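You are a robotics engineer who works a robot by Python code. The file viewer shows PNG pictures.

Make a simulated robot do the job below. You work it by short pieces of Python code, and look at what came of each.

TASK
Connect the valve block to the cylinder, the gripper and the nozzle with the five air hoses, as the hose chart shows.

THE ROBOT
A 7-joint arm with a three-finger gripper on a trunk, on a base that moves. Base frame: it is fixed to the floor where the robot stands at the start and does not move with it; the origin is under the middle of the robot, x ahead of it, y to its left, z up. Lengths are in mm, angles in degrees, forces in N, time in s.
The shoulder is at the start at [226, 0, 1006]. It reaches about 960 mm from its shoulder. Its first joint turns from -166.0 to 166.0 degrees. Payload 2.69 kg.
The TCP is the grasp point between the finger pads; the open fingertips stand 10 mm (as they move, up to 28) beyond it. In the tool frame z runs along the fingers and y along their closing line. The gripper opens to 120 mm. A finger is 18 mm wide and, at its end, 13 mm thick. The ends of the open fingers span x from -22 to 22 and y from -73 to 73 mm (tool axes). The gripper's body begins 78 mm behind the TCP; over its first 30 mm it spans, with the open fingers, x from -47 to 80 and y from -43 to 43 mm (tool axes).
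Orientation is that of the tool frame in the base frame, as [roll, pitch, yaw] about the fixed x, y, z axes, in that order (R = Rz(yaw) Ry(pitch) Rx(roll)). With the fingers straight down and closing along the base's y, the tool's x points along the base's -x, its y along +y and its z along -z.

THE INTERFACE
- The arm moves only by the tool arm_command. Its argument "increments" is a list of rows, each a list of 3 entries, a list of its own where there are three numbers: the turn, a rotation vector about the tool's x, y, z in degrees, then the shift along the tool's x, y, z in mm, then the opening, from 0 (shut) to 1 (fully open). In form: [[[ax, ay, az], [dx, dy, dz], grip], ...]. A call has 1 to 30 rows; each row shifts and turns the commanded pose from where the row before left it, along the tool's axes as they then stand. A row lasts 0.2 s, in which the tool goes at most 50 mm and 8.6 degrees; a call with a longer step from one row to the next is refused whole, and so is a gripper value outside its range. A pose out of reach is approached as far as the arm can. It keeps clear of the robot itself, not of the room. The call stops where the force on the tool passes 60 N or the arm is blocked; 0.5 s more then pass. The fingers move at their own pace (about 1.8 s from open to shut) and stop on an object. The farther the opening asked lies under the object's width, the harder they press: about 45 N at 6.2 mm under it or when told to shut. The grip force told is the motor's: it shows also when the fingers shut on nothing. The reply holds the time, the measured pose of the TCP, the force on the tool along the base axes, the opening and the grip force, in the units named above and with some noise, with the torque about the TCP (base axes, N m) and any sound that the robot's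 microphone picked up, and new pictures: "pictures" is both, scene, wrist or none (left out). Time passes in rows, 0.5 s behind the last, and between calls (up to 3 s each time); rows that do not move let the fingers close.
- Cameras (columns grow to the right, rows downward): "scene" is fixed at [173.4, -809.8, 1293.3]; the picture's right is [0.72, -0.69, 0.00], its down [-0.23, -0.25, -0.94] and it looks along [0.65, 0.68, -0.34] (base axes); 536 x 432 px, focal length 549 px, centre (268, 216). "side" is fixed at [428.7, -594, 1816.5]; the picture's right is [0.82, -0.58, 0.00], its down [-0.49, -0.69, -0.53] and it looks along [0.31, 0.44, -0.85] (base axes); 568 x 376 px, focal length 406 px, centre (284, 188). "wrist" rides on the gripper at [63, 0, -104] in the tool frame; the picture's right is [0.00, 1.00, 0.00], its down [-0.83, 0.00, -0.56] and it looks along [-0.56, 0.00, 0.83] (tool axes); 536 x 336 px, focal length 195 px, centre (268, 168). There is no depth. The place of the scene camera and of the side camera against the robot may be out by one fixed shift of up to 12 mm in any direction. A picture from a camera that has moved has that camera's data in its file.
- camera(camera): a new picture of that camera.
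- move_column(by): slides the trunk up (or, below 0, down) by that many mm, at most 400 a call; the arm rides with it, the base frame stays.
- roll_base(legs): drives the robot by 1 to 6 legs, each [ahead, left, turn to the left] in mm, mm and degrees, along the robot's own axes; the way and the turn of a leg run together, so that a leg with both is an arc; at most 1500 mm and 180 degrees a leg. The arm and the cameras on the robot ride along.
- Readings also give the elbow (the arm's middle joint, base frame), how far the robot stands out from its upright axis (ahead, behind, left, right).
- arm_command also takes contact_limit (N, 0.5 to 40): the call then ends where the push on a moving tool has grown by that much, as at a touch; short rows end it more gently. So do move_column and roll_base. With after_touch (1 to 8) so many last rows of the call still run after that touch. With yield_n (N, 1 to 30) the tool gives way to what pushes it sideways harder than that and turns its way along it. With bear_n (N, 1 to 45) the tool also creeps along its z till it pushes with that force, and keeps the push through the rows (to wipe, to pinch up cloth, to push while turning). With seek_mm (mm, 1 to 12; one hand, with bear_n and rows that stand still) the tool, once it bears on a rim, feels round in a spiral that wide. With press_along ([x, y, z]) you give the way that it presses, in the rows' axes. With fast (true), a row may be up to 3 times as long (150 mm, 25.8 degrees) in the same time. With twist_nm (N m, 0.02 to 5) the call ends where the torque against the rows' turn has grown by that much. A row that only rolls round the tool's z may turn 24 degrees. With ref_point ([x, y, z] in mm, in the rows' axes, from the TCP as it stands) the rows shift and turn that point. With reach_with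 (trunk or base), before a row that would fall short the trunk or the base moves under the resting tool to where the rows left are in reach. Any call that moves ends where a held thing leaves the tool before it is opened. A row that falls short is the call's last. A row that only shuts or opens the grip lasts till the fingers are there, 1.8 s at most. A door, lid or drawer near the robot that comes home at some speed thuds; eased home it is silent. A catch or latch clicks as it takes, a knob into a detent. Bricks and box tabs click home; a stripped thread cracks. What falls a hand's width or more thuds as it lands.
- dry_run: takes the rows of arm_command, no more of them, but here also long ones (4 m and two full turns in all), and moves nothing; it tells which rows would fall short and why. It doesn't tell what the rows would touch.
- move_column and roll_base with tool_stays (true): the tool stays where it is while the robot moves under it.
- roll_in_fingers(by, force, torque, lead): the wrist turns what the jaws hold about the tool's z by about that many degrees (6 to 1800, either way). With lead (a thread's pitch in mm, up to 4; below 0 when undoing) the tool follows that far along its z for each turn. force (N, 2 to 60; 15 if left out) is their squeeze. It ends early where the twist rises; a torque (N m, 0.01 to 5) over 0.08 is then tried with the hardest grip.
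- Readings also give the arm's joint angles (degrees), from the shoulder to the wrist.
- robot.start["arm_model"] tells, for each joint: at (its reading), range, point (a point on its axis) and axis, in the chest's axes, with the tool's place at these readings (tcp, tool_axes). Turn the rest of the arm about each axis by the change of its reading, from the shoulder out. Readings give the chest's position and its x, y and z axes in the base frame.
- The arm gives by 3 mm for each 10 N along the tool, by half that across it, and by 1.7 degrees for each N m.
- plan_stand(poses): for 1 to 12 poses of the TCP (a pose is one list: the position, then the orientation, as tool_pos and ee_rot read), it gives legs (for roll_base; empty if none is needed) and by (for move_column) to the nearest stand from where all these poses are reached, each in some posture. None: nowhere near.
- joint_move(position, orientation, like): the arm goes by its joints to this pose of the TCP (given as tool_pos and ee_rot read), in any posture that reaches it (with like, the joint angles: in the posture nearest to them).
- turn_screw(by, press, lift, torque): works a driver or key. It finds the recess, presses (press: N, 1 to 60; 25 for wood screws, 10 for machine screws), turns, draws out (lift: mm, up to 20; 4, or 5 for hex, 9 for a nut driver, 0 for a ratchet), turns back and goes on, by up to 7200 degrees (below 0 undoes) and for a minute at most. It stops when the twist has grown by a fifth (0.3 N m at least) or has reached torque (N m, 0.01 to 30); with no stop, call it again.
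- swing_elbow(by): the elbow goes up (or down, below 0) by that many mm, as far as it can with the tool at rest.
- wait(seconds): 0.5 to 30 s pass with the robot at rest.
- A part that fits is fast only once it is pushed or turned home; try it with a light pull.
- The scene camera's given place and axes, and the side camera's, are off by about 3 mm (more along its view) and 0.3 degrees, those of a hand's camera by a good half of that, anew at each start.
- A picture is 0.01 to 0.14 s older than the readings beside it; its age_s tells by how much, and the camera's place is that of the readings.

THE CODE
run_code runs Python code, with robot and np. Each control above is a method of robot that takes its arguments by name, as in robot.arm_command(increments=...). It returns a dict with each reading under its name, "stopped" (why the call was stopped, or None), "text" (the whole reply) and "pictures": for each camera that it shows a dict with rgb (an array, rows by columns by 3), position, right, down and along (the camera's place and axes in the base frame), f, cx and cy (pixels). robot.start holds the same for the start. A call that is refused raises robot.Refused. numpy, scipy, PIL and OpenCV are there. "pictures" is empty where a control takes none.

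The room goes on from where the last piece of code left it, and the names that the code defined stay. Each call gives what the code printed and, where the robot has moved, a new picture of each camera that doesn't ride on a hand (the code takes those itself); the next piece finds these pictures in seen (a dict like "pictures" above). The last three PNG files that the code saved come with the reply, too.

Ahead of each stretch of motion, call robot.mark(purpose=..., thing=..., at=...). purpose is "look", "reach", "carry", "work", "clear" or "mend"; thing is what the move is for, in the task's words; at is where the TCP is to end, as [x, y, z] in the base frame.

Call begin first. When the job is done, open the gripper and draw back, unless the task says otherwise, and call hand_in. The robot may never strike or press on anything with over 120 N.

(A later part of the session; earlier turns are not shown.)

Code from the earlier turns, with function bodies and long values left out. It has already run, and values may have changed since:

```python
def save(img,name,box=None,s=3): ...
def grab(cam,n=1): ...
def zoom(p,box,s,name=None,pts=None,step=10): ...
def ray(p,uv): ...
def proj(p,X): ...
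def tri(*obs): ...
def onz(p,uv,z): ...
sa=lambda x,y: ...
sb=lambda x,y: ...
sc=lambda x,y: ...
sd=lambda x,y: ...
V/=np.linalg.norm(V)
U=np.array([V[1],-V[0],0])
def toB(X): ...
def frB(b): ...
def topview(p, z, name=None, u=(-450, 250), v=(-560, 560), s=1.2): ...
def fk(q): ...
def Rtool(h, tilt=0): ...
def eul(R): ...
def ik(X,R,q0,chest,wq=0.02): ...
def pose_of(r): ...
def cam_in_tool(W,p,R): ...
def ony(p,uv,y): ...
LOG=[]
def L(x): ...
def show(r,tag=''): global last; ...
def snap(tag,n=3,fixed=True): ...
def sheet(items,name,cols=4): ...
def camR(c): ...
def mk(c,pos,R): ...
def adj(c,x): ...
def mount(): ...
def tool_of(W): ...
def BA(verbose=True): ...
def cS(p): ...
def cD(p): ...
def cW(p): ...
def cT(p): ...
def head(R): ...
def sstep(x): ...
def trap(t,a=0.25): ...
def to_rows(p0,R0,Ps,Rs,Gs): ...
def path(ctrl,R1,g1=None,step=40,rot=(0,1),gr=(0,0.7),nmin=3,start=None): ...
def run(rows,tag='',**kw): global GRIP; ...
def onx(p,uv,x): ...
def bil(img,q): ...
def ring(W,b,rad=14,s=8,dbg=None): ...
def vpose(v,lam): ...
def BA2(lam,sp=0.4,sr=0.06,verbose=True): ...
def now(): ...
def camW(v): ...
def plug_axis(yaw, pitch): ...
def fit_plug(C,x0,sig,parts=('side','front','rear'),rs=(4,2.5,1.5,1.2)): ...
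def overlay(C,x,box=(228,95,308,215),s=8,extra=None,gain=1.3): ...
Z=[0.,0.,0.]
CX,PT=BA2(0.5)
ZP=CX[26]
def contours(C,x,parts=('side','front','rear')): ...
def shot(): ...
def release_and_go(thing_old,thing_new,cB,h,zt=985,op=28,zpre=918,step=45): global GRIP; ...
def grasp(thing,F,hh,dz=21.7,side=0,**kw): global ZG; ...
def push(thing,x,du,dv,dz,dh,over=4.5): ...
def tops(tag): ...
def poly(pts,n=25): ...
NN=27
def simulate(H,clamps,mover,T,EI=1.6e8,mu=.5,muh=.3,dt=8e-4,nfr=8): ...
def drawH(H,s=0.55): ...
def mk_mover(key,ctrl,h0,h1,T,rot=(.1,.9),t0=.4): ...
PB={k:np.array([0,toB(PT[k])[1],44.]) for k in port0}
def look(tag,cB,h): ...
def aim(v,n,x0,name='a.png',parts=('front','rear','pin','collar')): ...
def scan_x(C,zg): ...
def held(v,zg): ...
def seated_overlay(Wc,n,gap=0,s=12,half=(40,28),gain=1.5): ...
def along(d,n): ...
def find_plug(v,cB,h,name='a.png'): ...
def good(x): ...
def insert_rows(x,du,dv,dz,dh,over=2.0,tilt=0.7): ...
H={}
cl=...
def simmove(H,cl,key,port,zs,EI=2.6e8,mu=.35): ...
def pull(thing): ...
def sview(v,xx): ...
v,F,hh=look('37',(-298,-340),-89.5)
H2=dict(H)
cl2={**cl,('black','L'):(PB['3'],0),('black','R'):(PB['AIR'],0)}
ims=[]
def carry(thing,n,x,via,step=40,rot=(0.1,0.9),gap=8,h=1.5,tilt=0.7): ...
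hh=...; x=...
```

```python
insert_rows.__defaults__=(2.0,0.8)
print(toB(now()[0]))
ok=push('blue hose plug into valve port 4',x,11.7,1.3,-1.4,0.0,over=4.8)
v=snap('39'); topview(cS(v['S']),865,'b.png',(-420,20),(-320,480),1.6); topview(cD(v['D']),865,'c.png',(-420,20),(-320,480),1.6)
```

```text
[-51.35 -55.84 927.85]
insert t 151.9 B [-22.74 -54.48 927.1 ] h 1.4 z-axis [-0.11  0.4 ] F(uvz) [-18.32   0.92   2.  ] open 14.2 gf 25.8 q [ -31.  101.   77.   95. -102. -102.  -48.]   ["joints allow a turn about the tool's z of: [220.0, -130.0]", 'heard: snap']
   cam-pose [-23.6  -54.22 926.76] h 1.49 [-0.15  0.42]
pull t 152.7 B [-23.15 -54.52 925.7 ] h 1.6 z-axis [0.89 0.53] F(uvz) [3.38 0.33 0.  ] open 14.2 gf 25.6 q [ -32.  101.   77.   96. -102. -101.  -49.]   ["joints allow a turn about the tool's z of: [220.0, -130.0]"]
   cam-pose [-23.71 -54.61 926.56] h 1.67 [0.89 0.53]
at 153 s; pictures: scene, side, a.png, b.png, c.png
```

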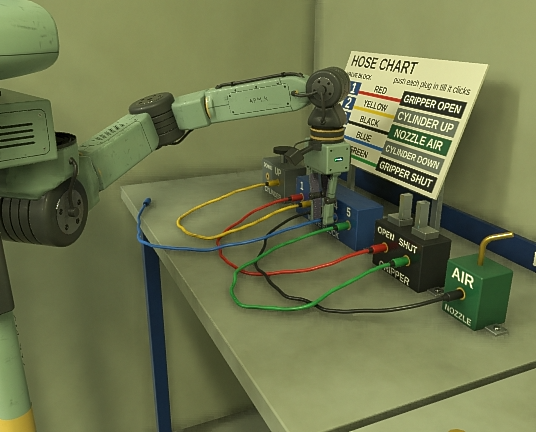

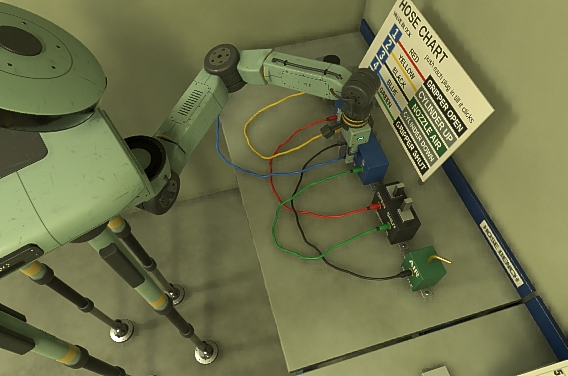

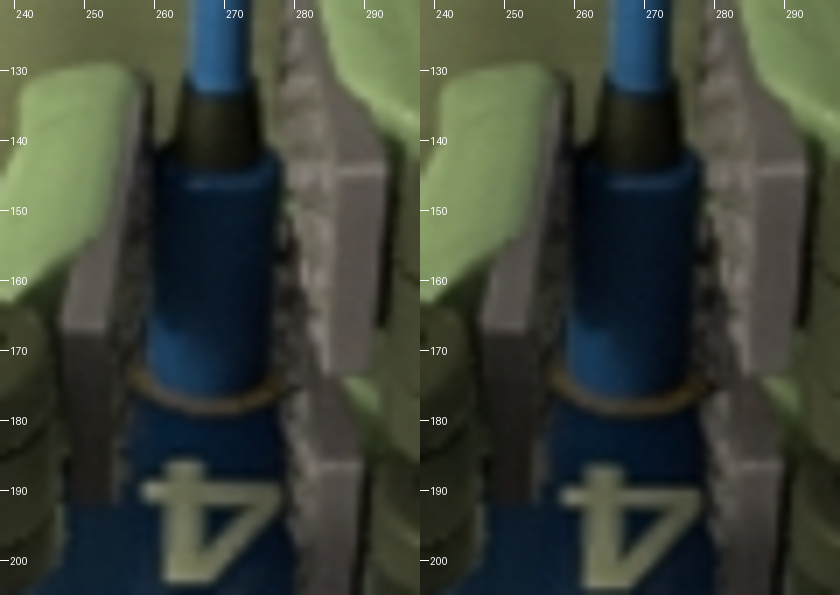

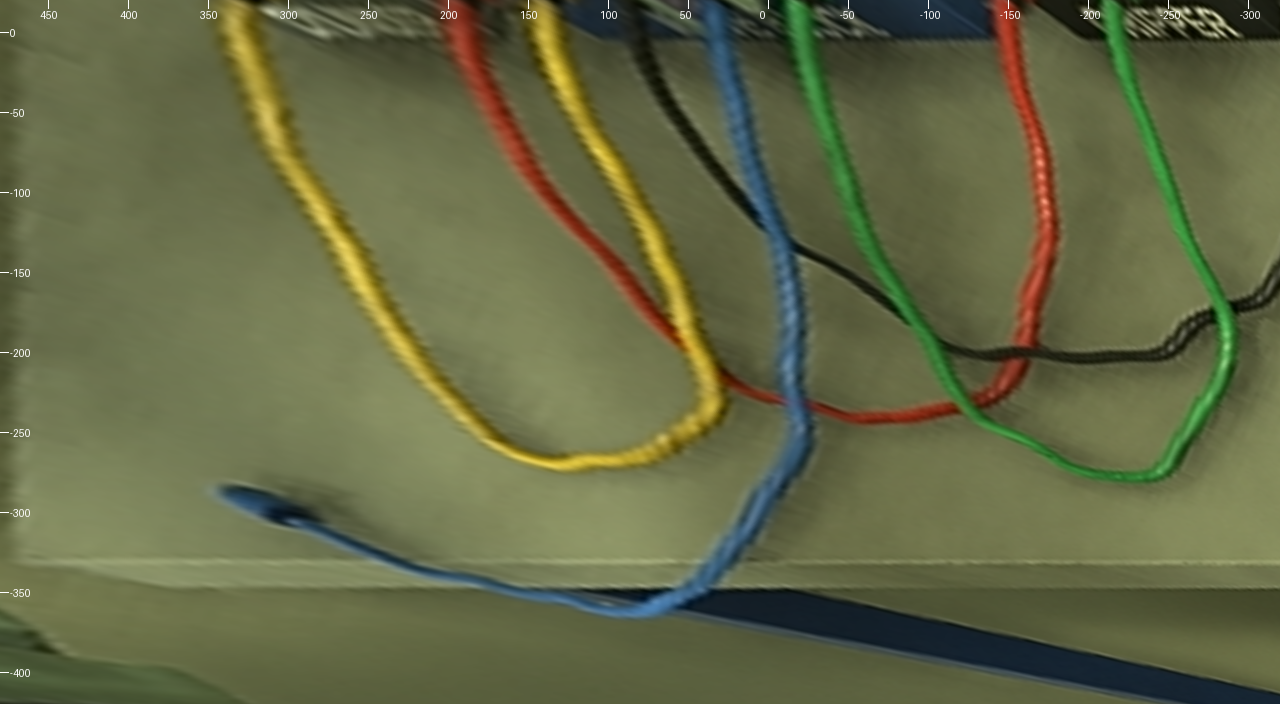

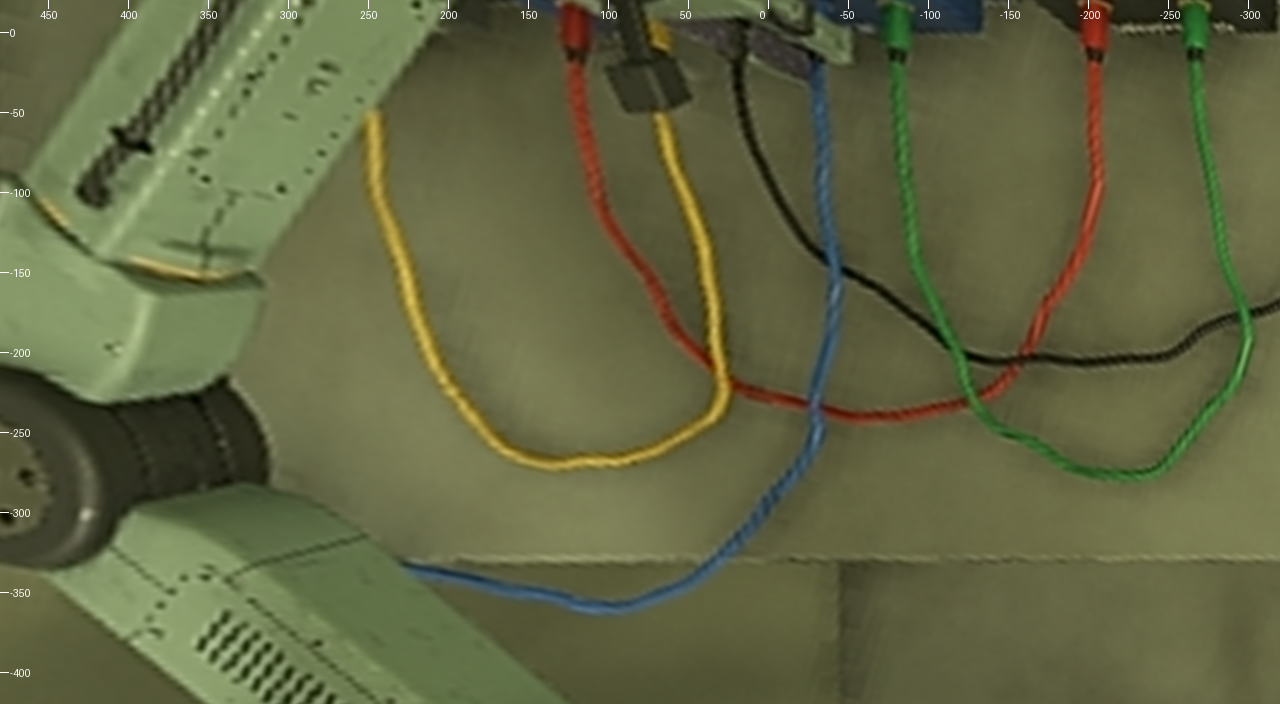

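```python
release_and_go('blue hose plug in valve port 4','blue hose, left plug',(-294,305),66,zt=980,zpre=920)
v,F,hh=look('40',(-295,304),66)
sheet([topview(c,ZP,None,(-340,-260),(230,370),6) for c in (camW(v),cD(v['D']),cS(v['S']))],'c.png',1)
```

```text
15 every row is in reach
open t 153.5 B [-25.3  -55.05 925.7 ] h 1.8 z-axis [ 0.71 -0.18] F(uvz) [ 0.85 -0.02 -0.4 ] open 28.4 gf 0.0 q [ -32.  101.   77.   96. -102. -101.  -49.]   ['mean force: [1.15, 0.07, 0.1]', "joints allow a turn about the tool's z of: [220.0, -130.0]"]
   cam-pose [-25.05 -55.47 926.58] h 1.83 [ 0.66 -0.13]
pre t 157.0 B [-295.23  297.65  921.9 ] h 65.6 z-axis [0.17 0.36] F(uvz) [-0.28 -0.1  -0.6 ] open 28.4 gf 0.0 q [ -95.  102.   75.  111. -106.  -99.  -66.]   ["joints allow a turn about the tool's z of: [240.0, -90.0]"]
   cam-pose [-296.19  296.35  921.94] h 65.62 [0.17 0.38]
plug in tool [-20.7    4.84  55.72  -1.2   -0.  ] rms 0.29 front B [-291.89  317.57  866.37] heading 64.42
tcp [-296.19  296.35  921.94]
at 157 s; pictures: scene, side, b.png, a.png, c.png
```

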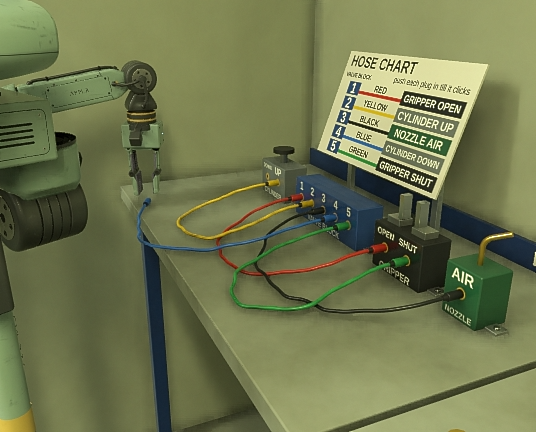

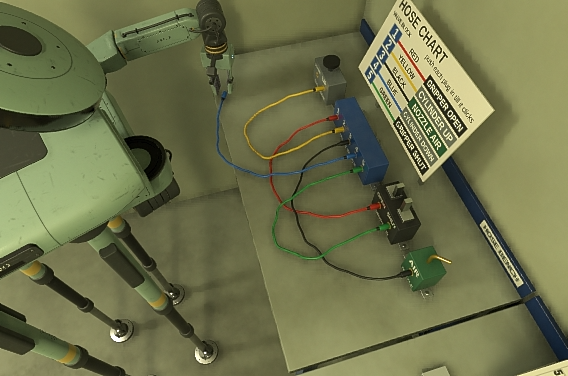

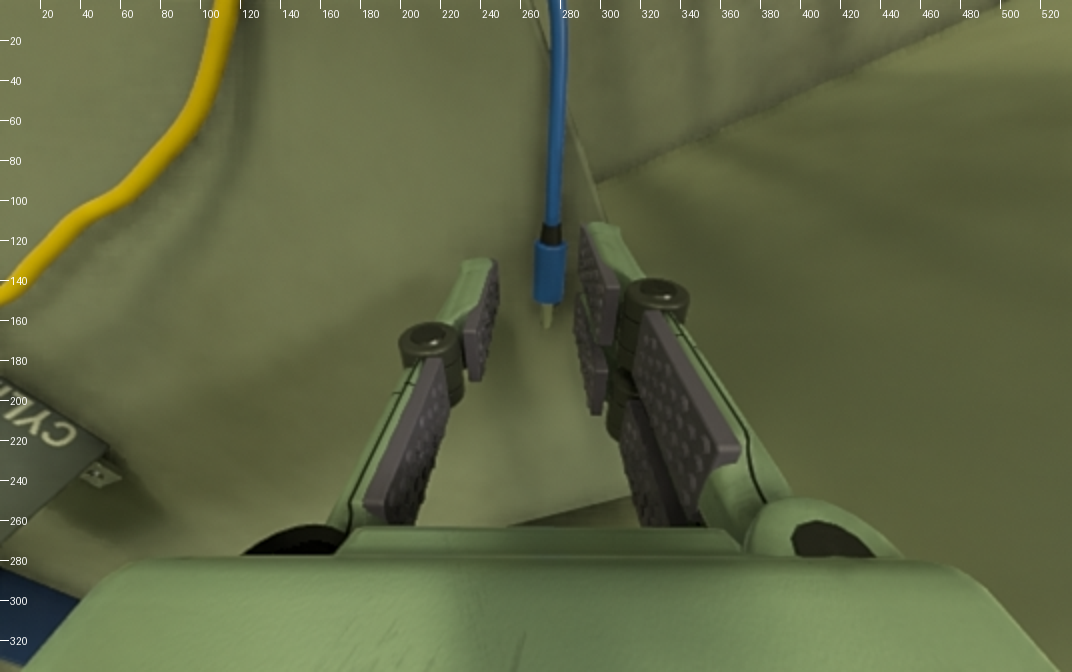

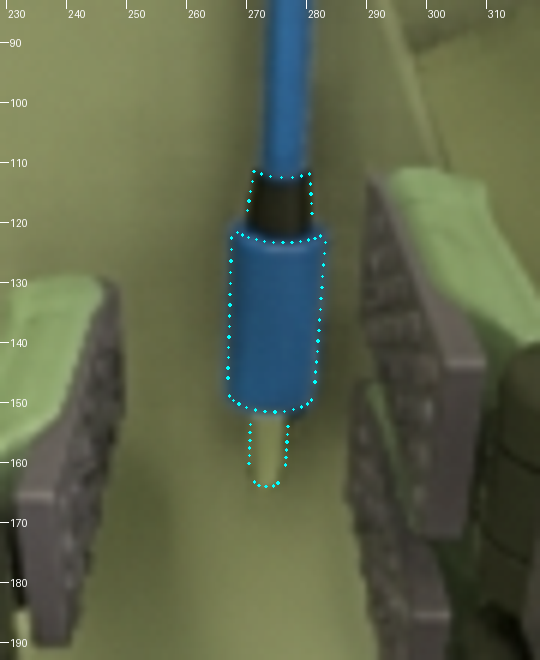

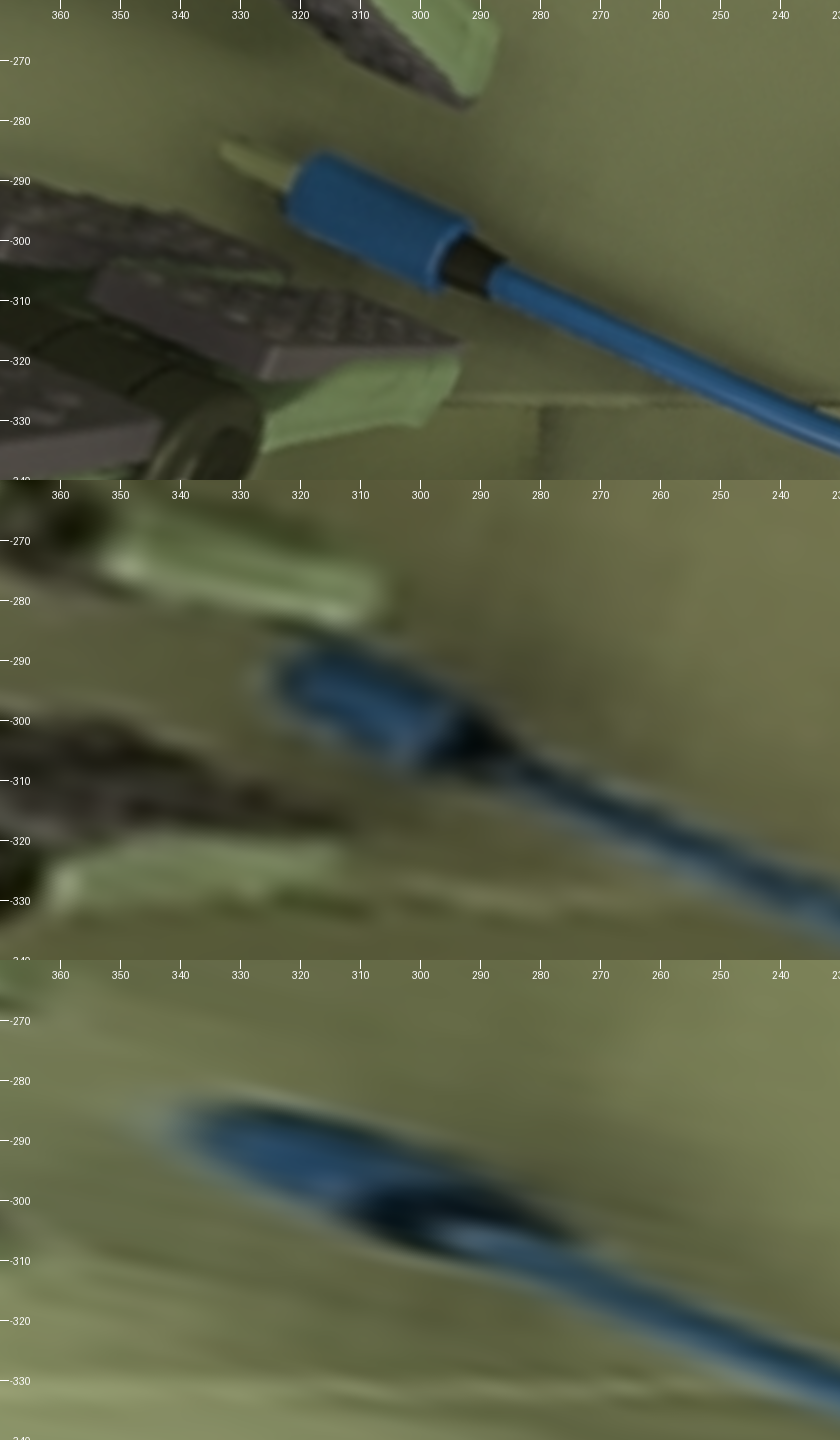

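```python
x=grasp('blue hose, left plug',F,hh,dz=22.7)
if good(x):
    carry('blue hose, left plug, to CYLINDER DOWN','DOWN',x,[(-298,297,965),(-170,280,975),(-90,274,928)],step=34,rot=(.15,.85))
    v=snap('41'); x,tip,B,hh=aim(v,'DOWN',x); zoom(v['W'],(0,0,536,336),2.2,'b.png',step=20)
```

```text
grasp t 159.3 B [-303.22  298.68  888.8 ] h 64.6 z-axis [-0.09  0.04] F(uvz) [ 0.1 -0.6  0.3] open 13.7 gf 26.4 q [ -96.  100.   78.  114. -104.  -97.  -64.]   ['mean force: [-0.32, 0.24, -0.4]', "joints allow a turn about the tool's z of: [230.0, -110.0]"]
   cam-pose [-304.03  297.54  889.04] h 64.66 [-0.08  0.03]
z at grasp 889.0470953343521
held [-22.99  -0.79  22.68  -1.01  -0.  ] 0.48332019639948465
13 every row is in reach
carry t 162.3 B [-44.25 274.58 924.6 ] h 1.2 z-axis [0.4  0.11] F(uvz) [-0.62 -0.64 -0.8 ] open 13.7 gf 26.3 q [ -53.  100.   80.   73.  -97. -102.   -4.]   ["joints allow a turn about the tool's z of: [170.0, -170.0]"]
   cam-pose [-44.77 273.86 925.16] h 1.22 [0.44 0.07]
plug in tool [-23.29  -0.8   22.68  -1.19  -0.  ] rms 0.38 heading 0.04 
tip [ -5.3  273.6  902.78] port seen [  0.86 273.8  905.09] r 8.97 port map [  0.86 273.88 903.85] diff [6.15 0.2  2.31]
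at 162 s; pictures: scene, side, g.png, a.png, b.png
```

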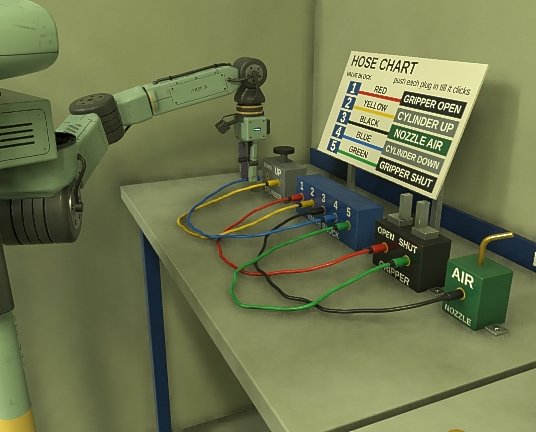

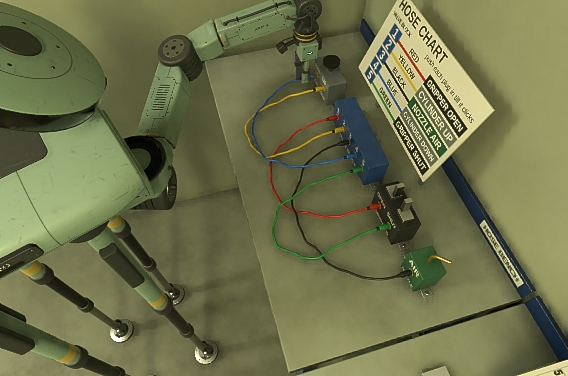

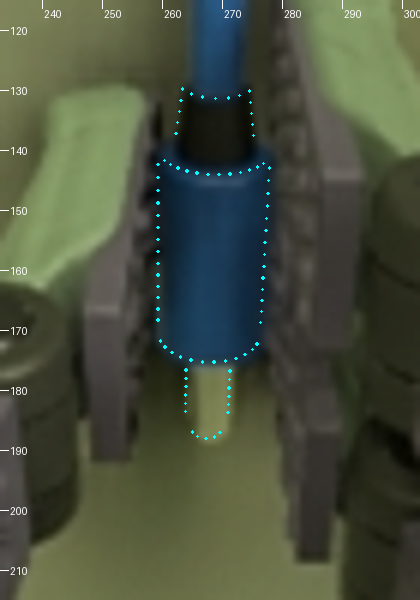

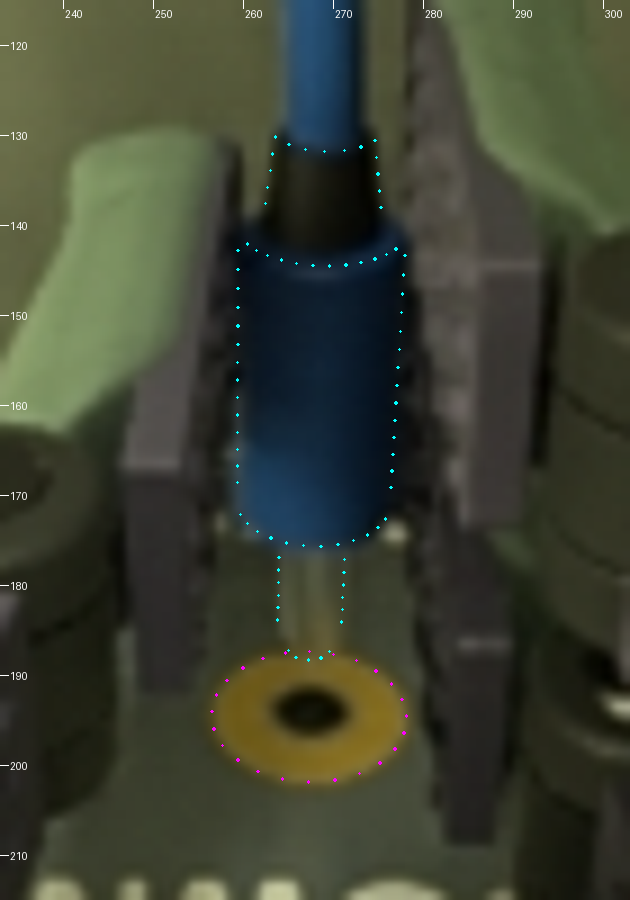

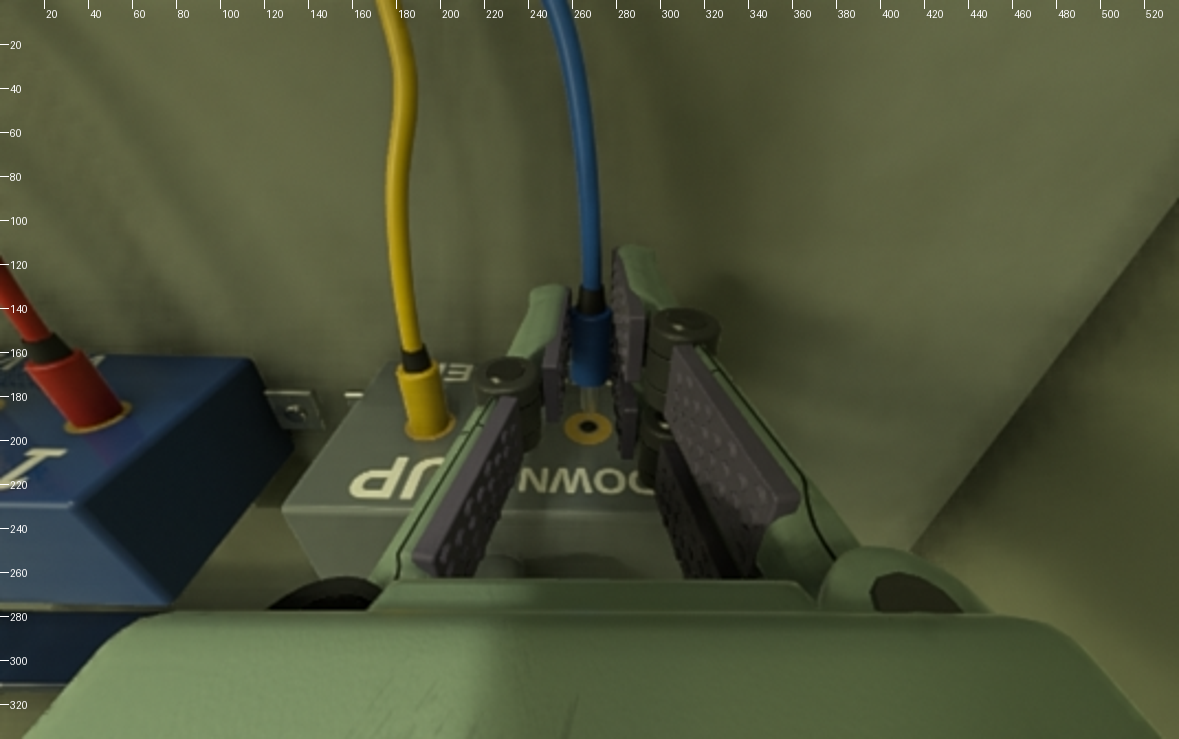

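```python
ok=push('blue hose plug into CYLINDER DOWN',x,6.3,0.2,1.9,0.0,over=4.9)
```

```text
insert t 164.6 B [-22.39 274.15 926.3 ] h 1.1 z-axis [ 0.1 -0.2] F(uvz) [-9.46 -1.71 -2.4 ] open 14.0 gf 25.6 q [ -49.  101.   82.   67.  -97. -102.   -2.]   ["joints allow a turn about the tool's z of: [170.0, -170.0]", 'heard: snap']
   cam-pose [-22.99 273.84 926.52] h 1.13 [ 0.12 -0.22]
pull t 165.1 B [-22.45 274.02 926.  ] h 1.3 z-axis [ 0.6  -0.09] F(uvz) [ 2.33 -1.52 -2.8 ] open 14.0 gf 25.4 q [ -49.  101.   81.   68.  -97. -102.   -2.]   ["joints allow a turn about the tool's z of: [170.0, -170.0]"]
   cam-pose [-22.38 273.82 925.99] h 1.27 [ 0.7  -0.09]
at 165 s; pictures: scene, side, a.png
```

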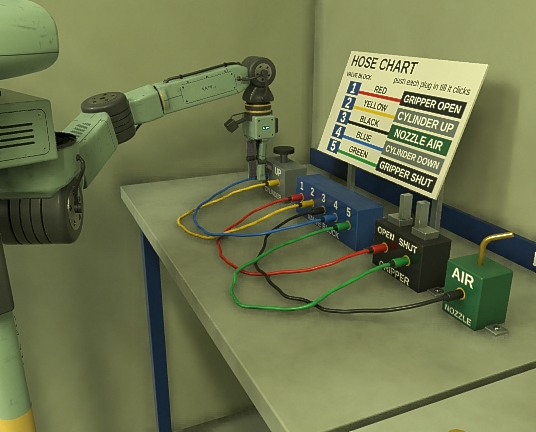

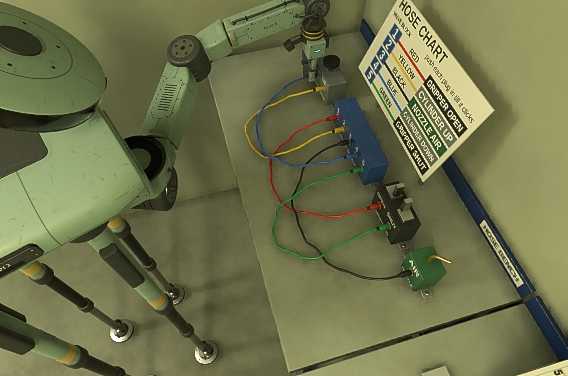

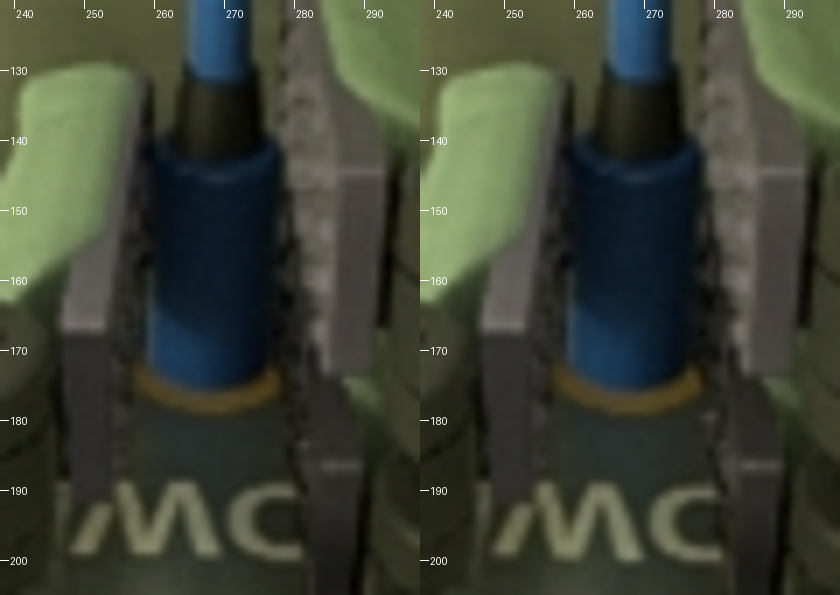

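```python
robot.mark(purpose='work',thing='blue hose plug home in CYLINDER DOWN',at=L(now()[0]+1*U))
r=run(along(8.0,3),'push'); ims=[shot()]; print(r['moment'])
pull('blue hose plug in CYLINDER DOWN'); ims.append(shot()); sheet(ims,'a.png')
v=snap('42',n=5)
sheet([seated_overlay(cS(v['S']),n,s=11,half=(18,12)) for n in ['UP','1','2','3','4','5','OPEN','SHUT','AIR']],'b.png',3)
sheet([seated_overlay(cD(v['D']),n,s=14,half=(14,9)) for n in ['UP','1','2','3','4','5','OPEN','SHUT','AIR']],'c.png',3)
```

```text
push t 166.0 B [-21.73 274.06 926.6 ] h 1.1 z-axis [-0.3  -0.21] F(uvz) [-16.83  -4.59  -2.1 ] open 14.0 gf 25.9 q [ -48.  101.   81.   66.  -97. -103.   -1.]   ["joints allow a turn about the tool's z of: [170.0, -170.0]"]
   cam-pose [-21.9  273.52 926.37] h 1.17 [-0.26 -0.26]
[0.04, 0.44, -0.1]
pull t 166.6 B [-22.11 273.93 926.5 ] h 1.2 z-axis [ 0.6  -0.09] F(uvz) [-0.09 -0.67 -4.7 ] open 14.0 gf 25.4 q [ -49.  101.   81.   67.  -97. -102.   -2.]   ["joints allow a turn about the tool's z of: [170.0, -170.0]"]
   cam-pose [-22.62 273.23 926.13] h 1.24 [ 0.56 -0.08]
at 167 s; pictures: scene, side, a.png, b.png, c.png
```

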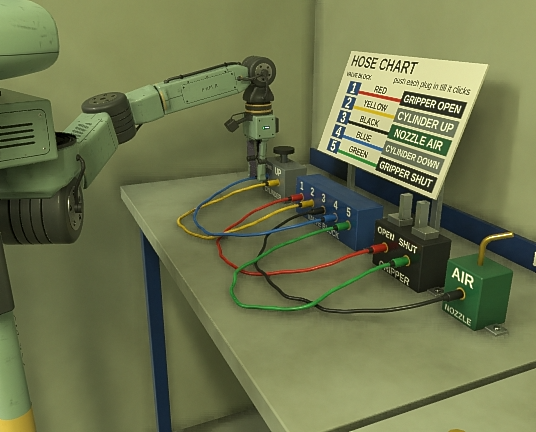

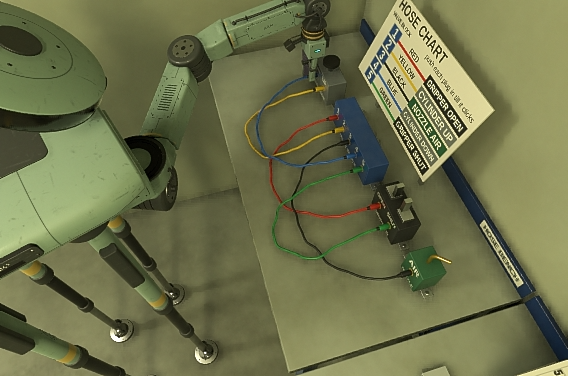

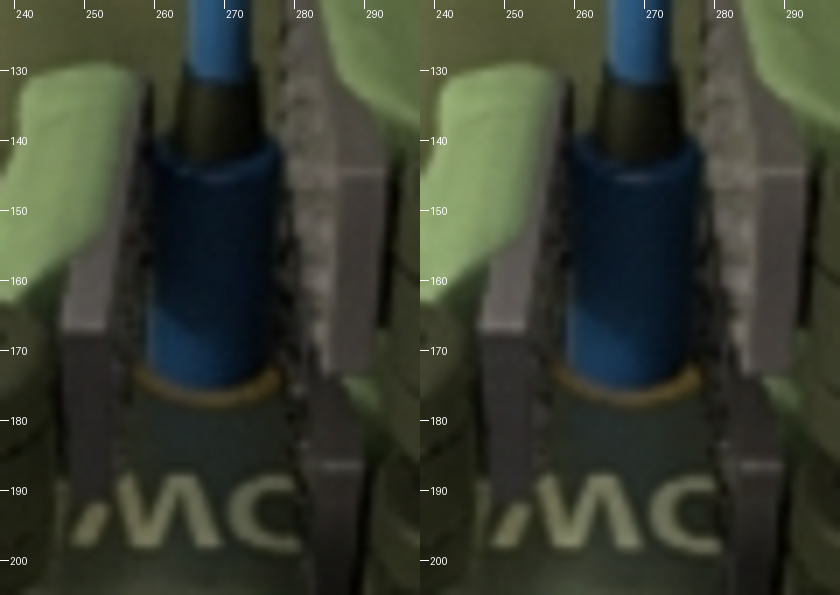

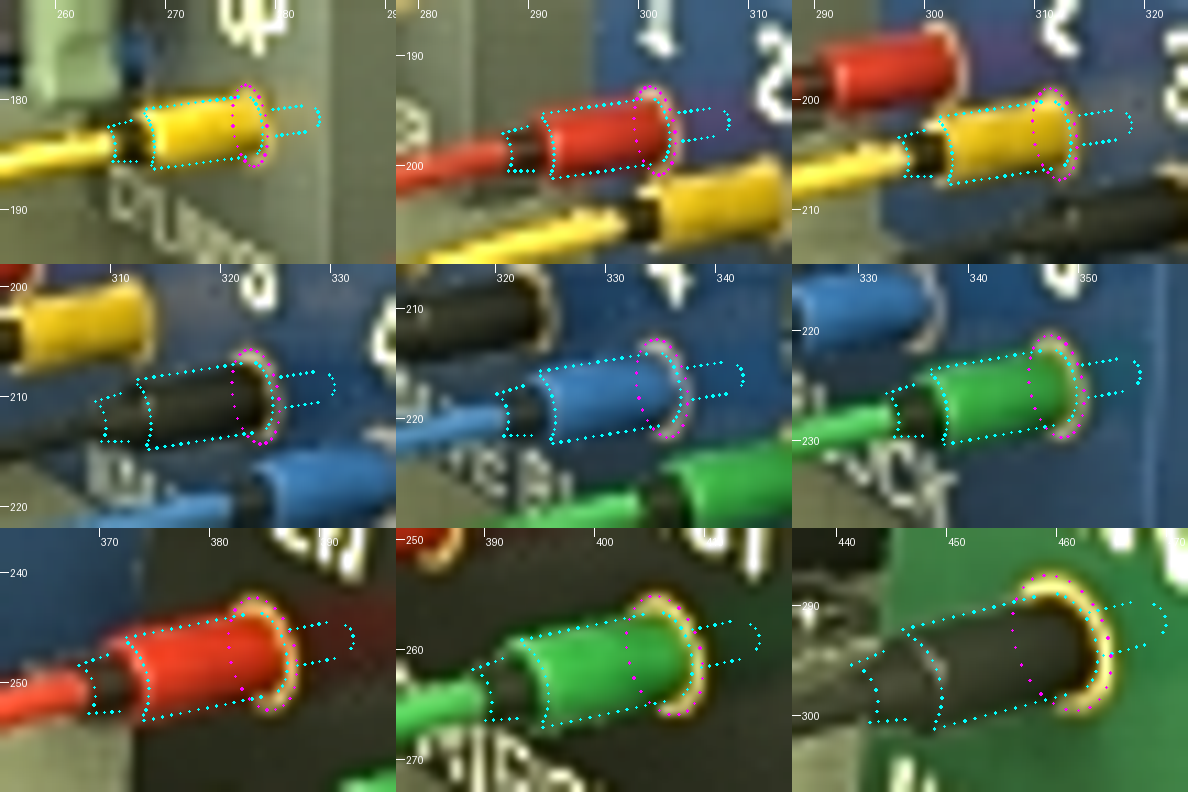

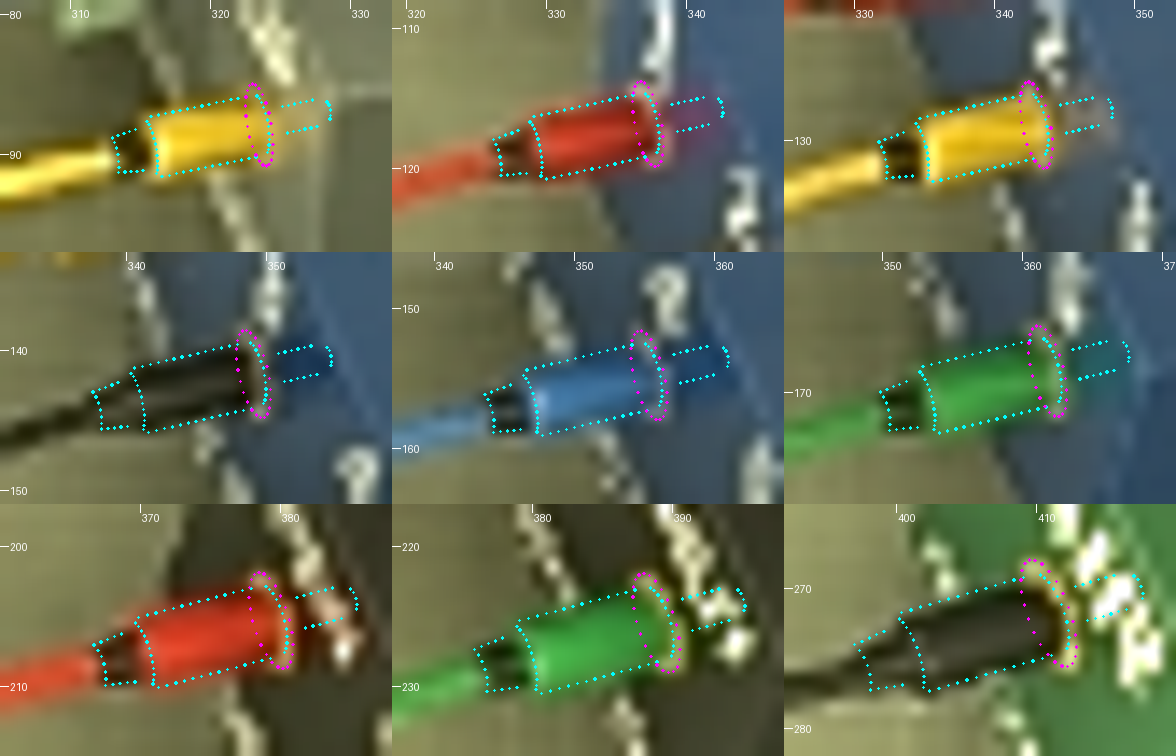

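```python
robot.mark(purpose='work',thing='blue hose plug in CYLINDER DOWN, light pull',at=L(now()[0]))
r=run(along(-2.0,1),'pull'); shot().save('a.png')
if np.array(r['ft_force'])@U>2:
    b=toB(now()[0]); end=(-170,b[1]-20,1020)
    robot.mark(purpose='clear',thing='blue hose plug in CYLINDER DOWN',at=L(frB(end)))
    run([[Z,Z,30/120]],'open')
    rows,Ps=path([(b[0]-10,b[1],b[2]+25),(b[0]-30,b[1],1010),end],Rtool(0),70,step=35,gr=(.45,.9))
    print(robot.dry_run(increments=rows)['text']); run(rows,'back')
    v=snap('end',n=4); zoom(v['S'],(160,40,520,340),3.5,'b.png',step=50); zoom(v['W'],(0,0,536,336),2.2,'c.png',step=50)
print([ (t,r['time'],l) for t,r in LOG for l in r['text'].split('\n') if 'heard' in l])
```

```text
pull t 167.1 B [-21.79 274.25 926.8 ] h 1.3 z-axis [1.2  0.13] F(uvz) [ 8.35  2.17 -2.4 ] open 14.0 gf 25.9 q [ -50.  101.   81.   68.  -97. -101.   -2.]   ["joints allow a turn about the tool's z of: [170.0, -170.0]"]
   cam-pose [-21.92 274.01 926.79] h 1.28 [1.21 0.14]
open t 168.4 B [-21.7  274.28 926.9 ] h 1.3 z-axis [1.1  0.13] F(uvz) [-0.76  0.05  0.  ] open 29.8 gf 0.2 q [ -49.  101.   81.   68.  -97. -102.   -2.]   ['mean force: [0.11, 0.12, -0.39]', "joints allow a turn about the tool's z of: [170.0, -170.0]"]
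   cam-pose [-21.81 274.07 926.87] h 1.28 [1.15 0.14]
every row is in reach
back t 170.4 B [-175.73  254.69 1019.1 ] h 0.2 z-axis [-0.1 -0. ] F(uvz) [-0.51  0.25  0.  ] open 69.8 gf 0.0 q [ -73.  109.   70.   93. -111. -108.   -8.]   ["joints allow a turn about the tool's z of: [180.0, -70.0]"]
   cam-pose [-175.44  253.51 1019.49] h 0.15 [-0.15 -0.01]
[('insert', 21.0, 'heard: snap'), ('push', 37.0, 'heard: snap'), ('insert', 49.6, 'heard: snap'), ('insert', 65.2, 'heard: snap'), ('push', 82.1, 'heard: snap'), ('insert', 106.3, 'heard: snap'), ('insert', 121.1, 'heard: snap'), ('insert', 137.6, 'heard: snap'), ('insert', 151.9, 'heard: snap'), ('insert', 164.6, 'heard: snap')]
at 170 s; pictures: scene, side, a.png, b.png, c.png
```

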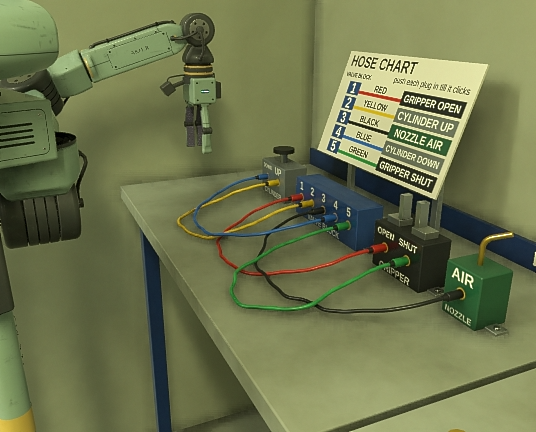

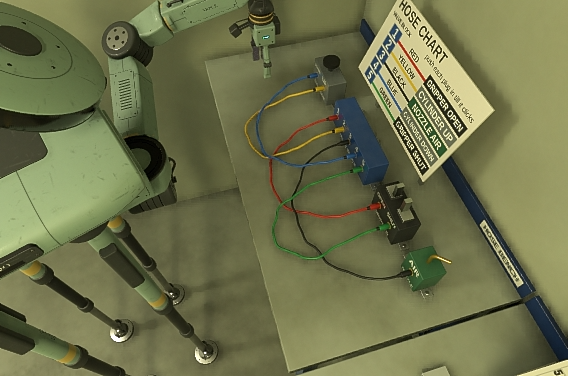

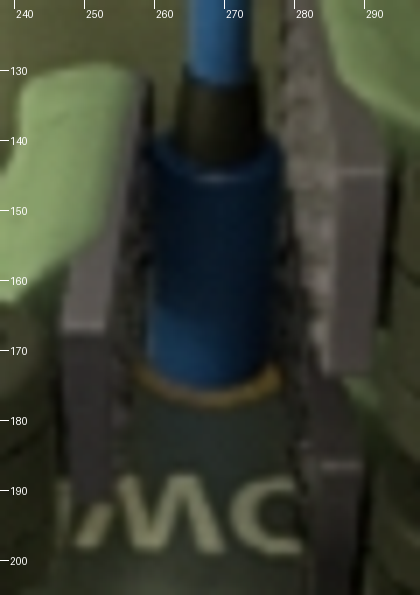

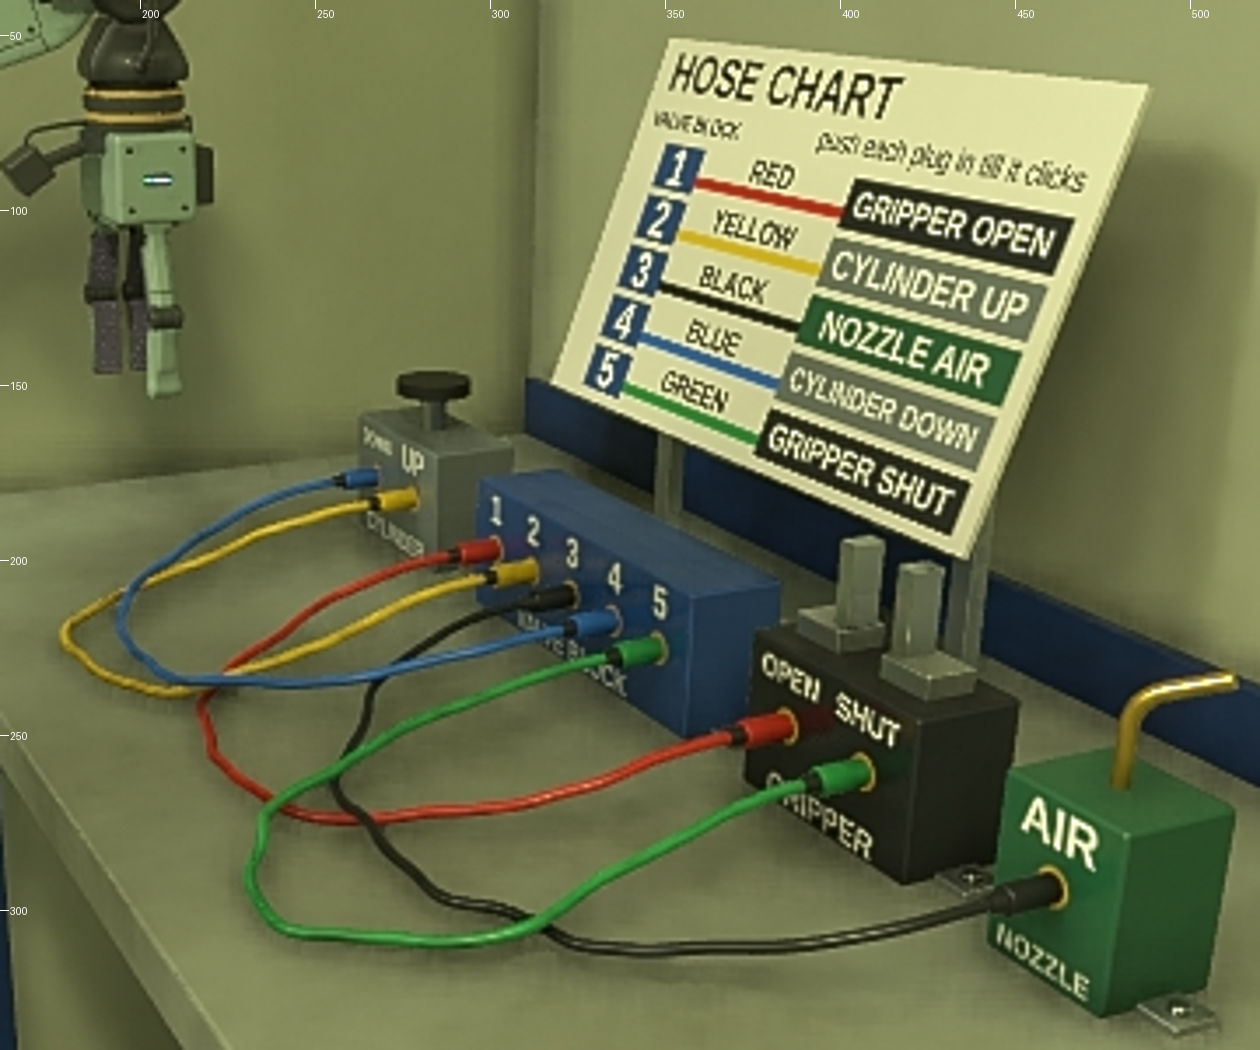

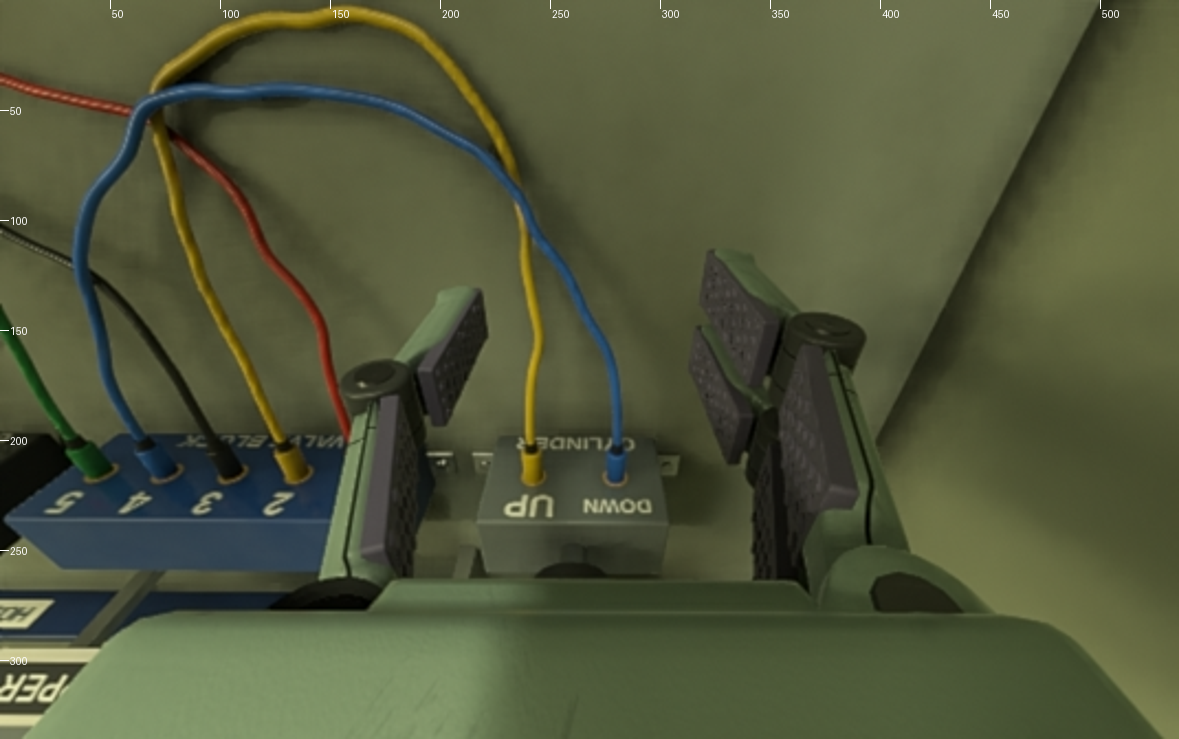

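Request:
hand_in()

```text
Handed in.
```

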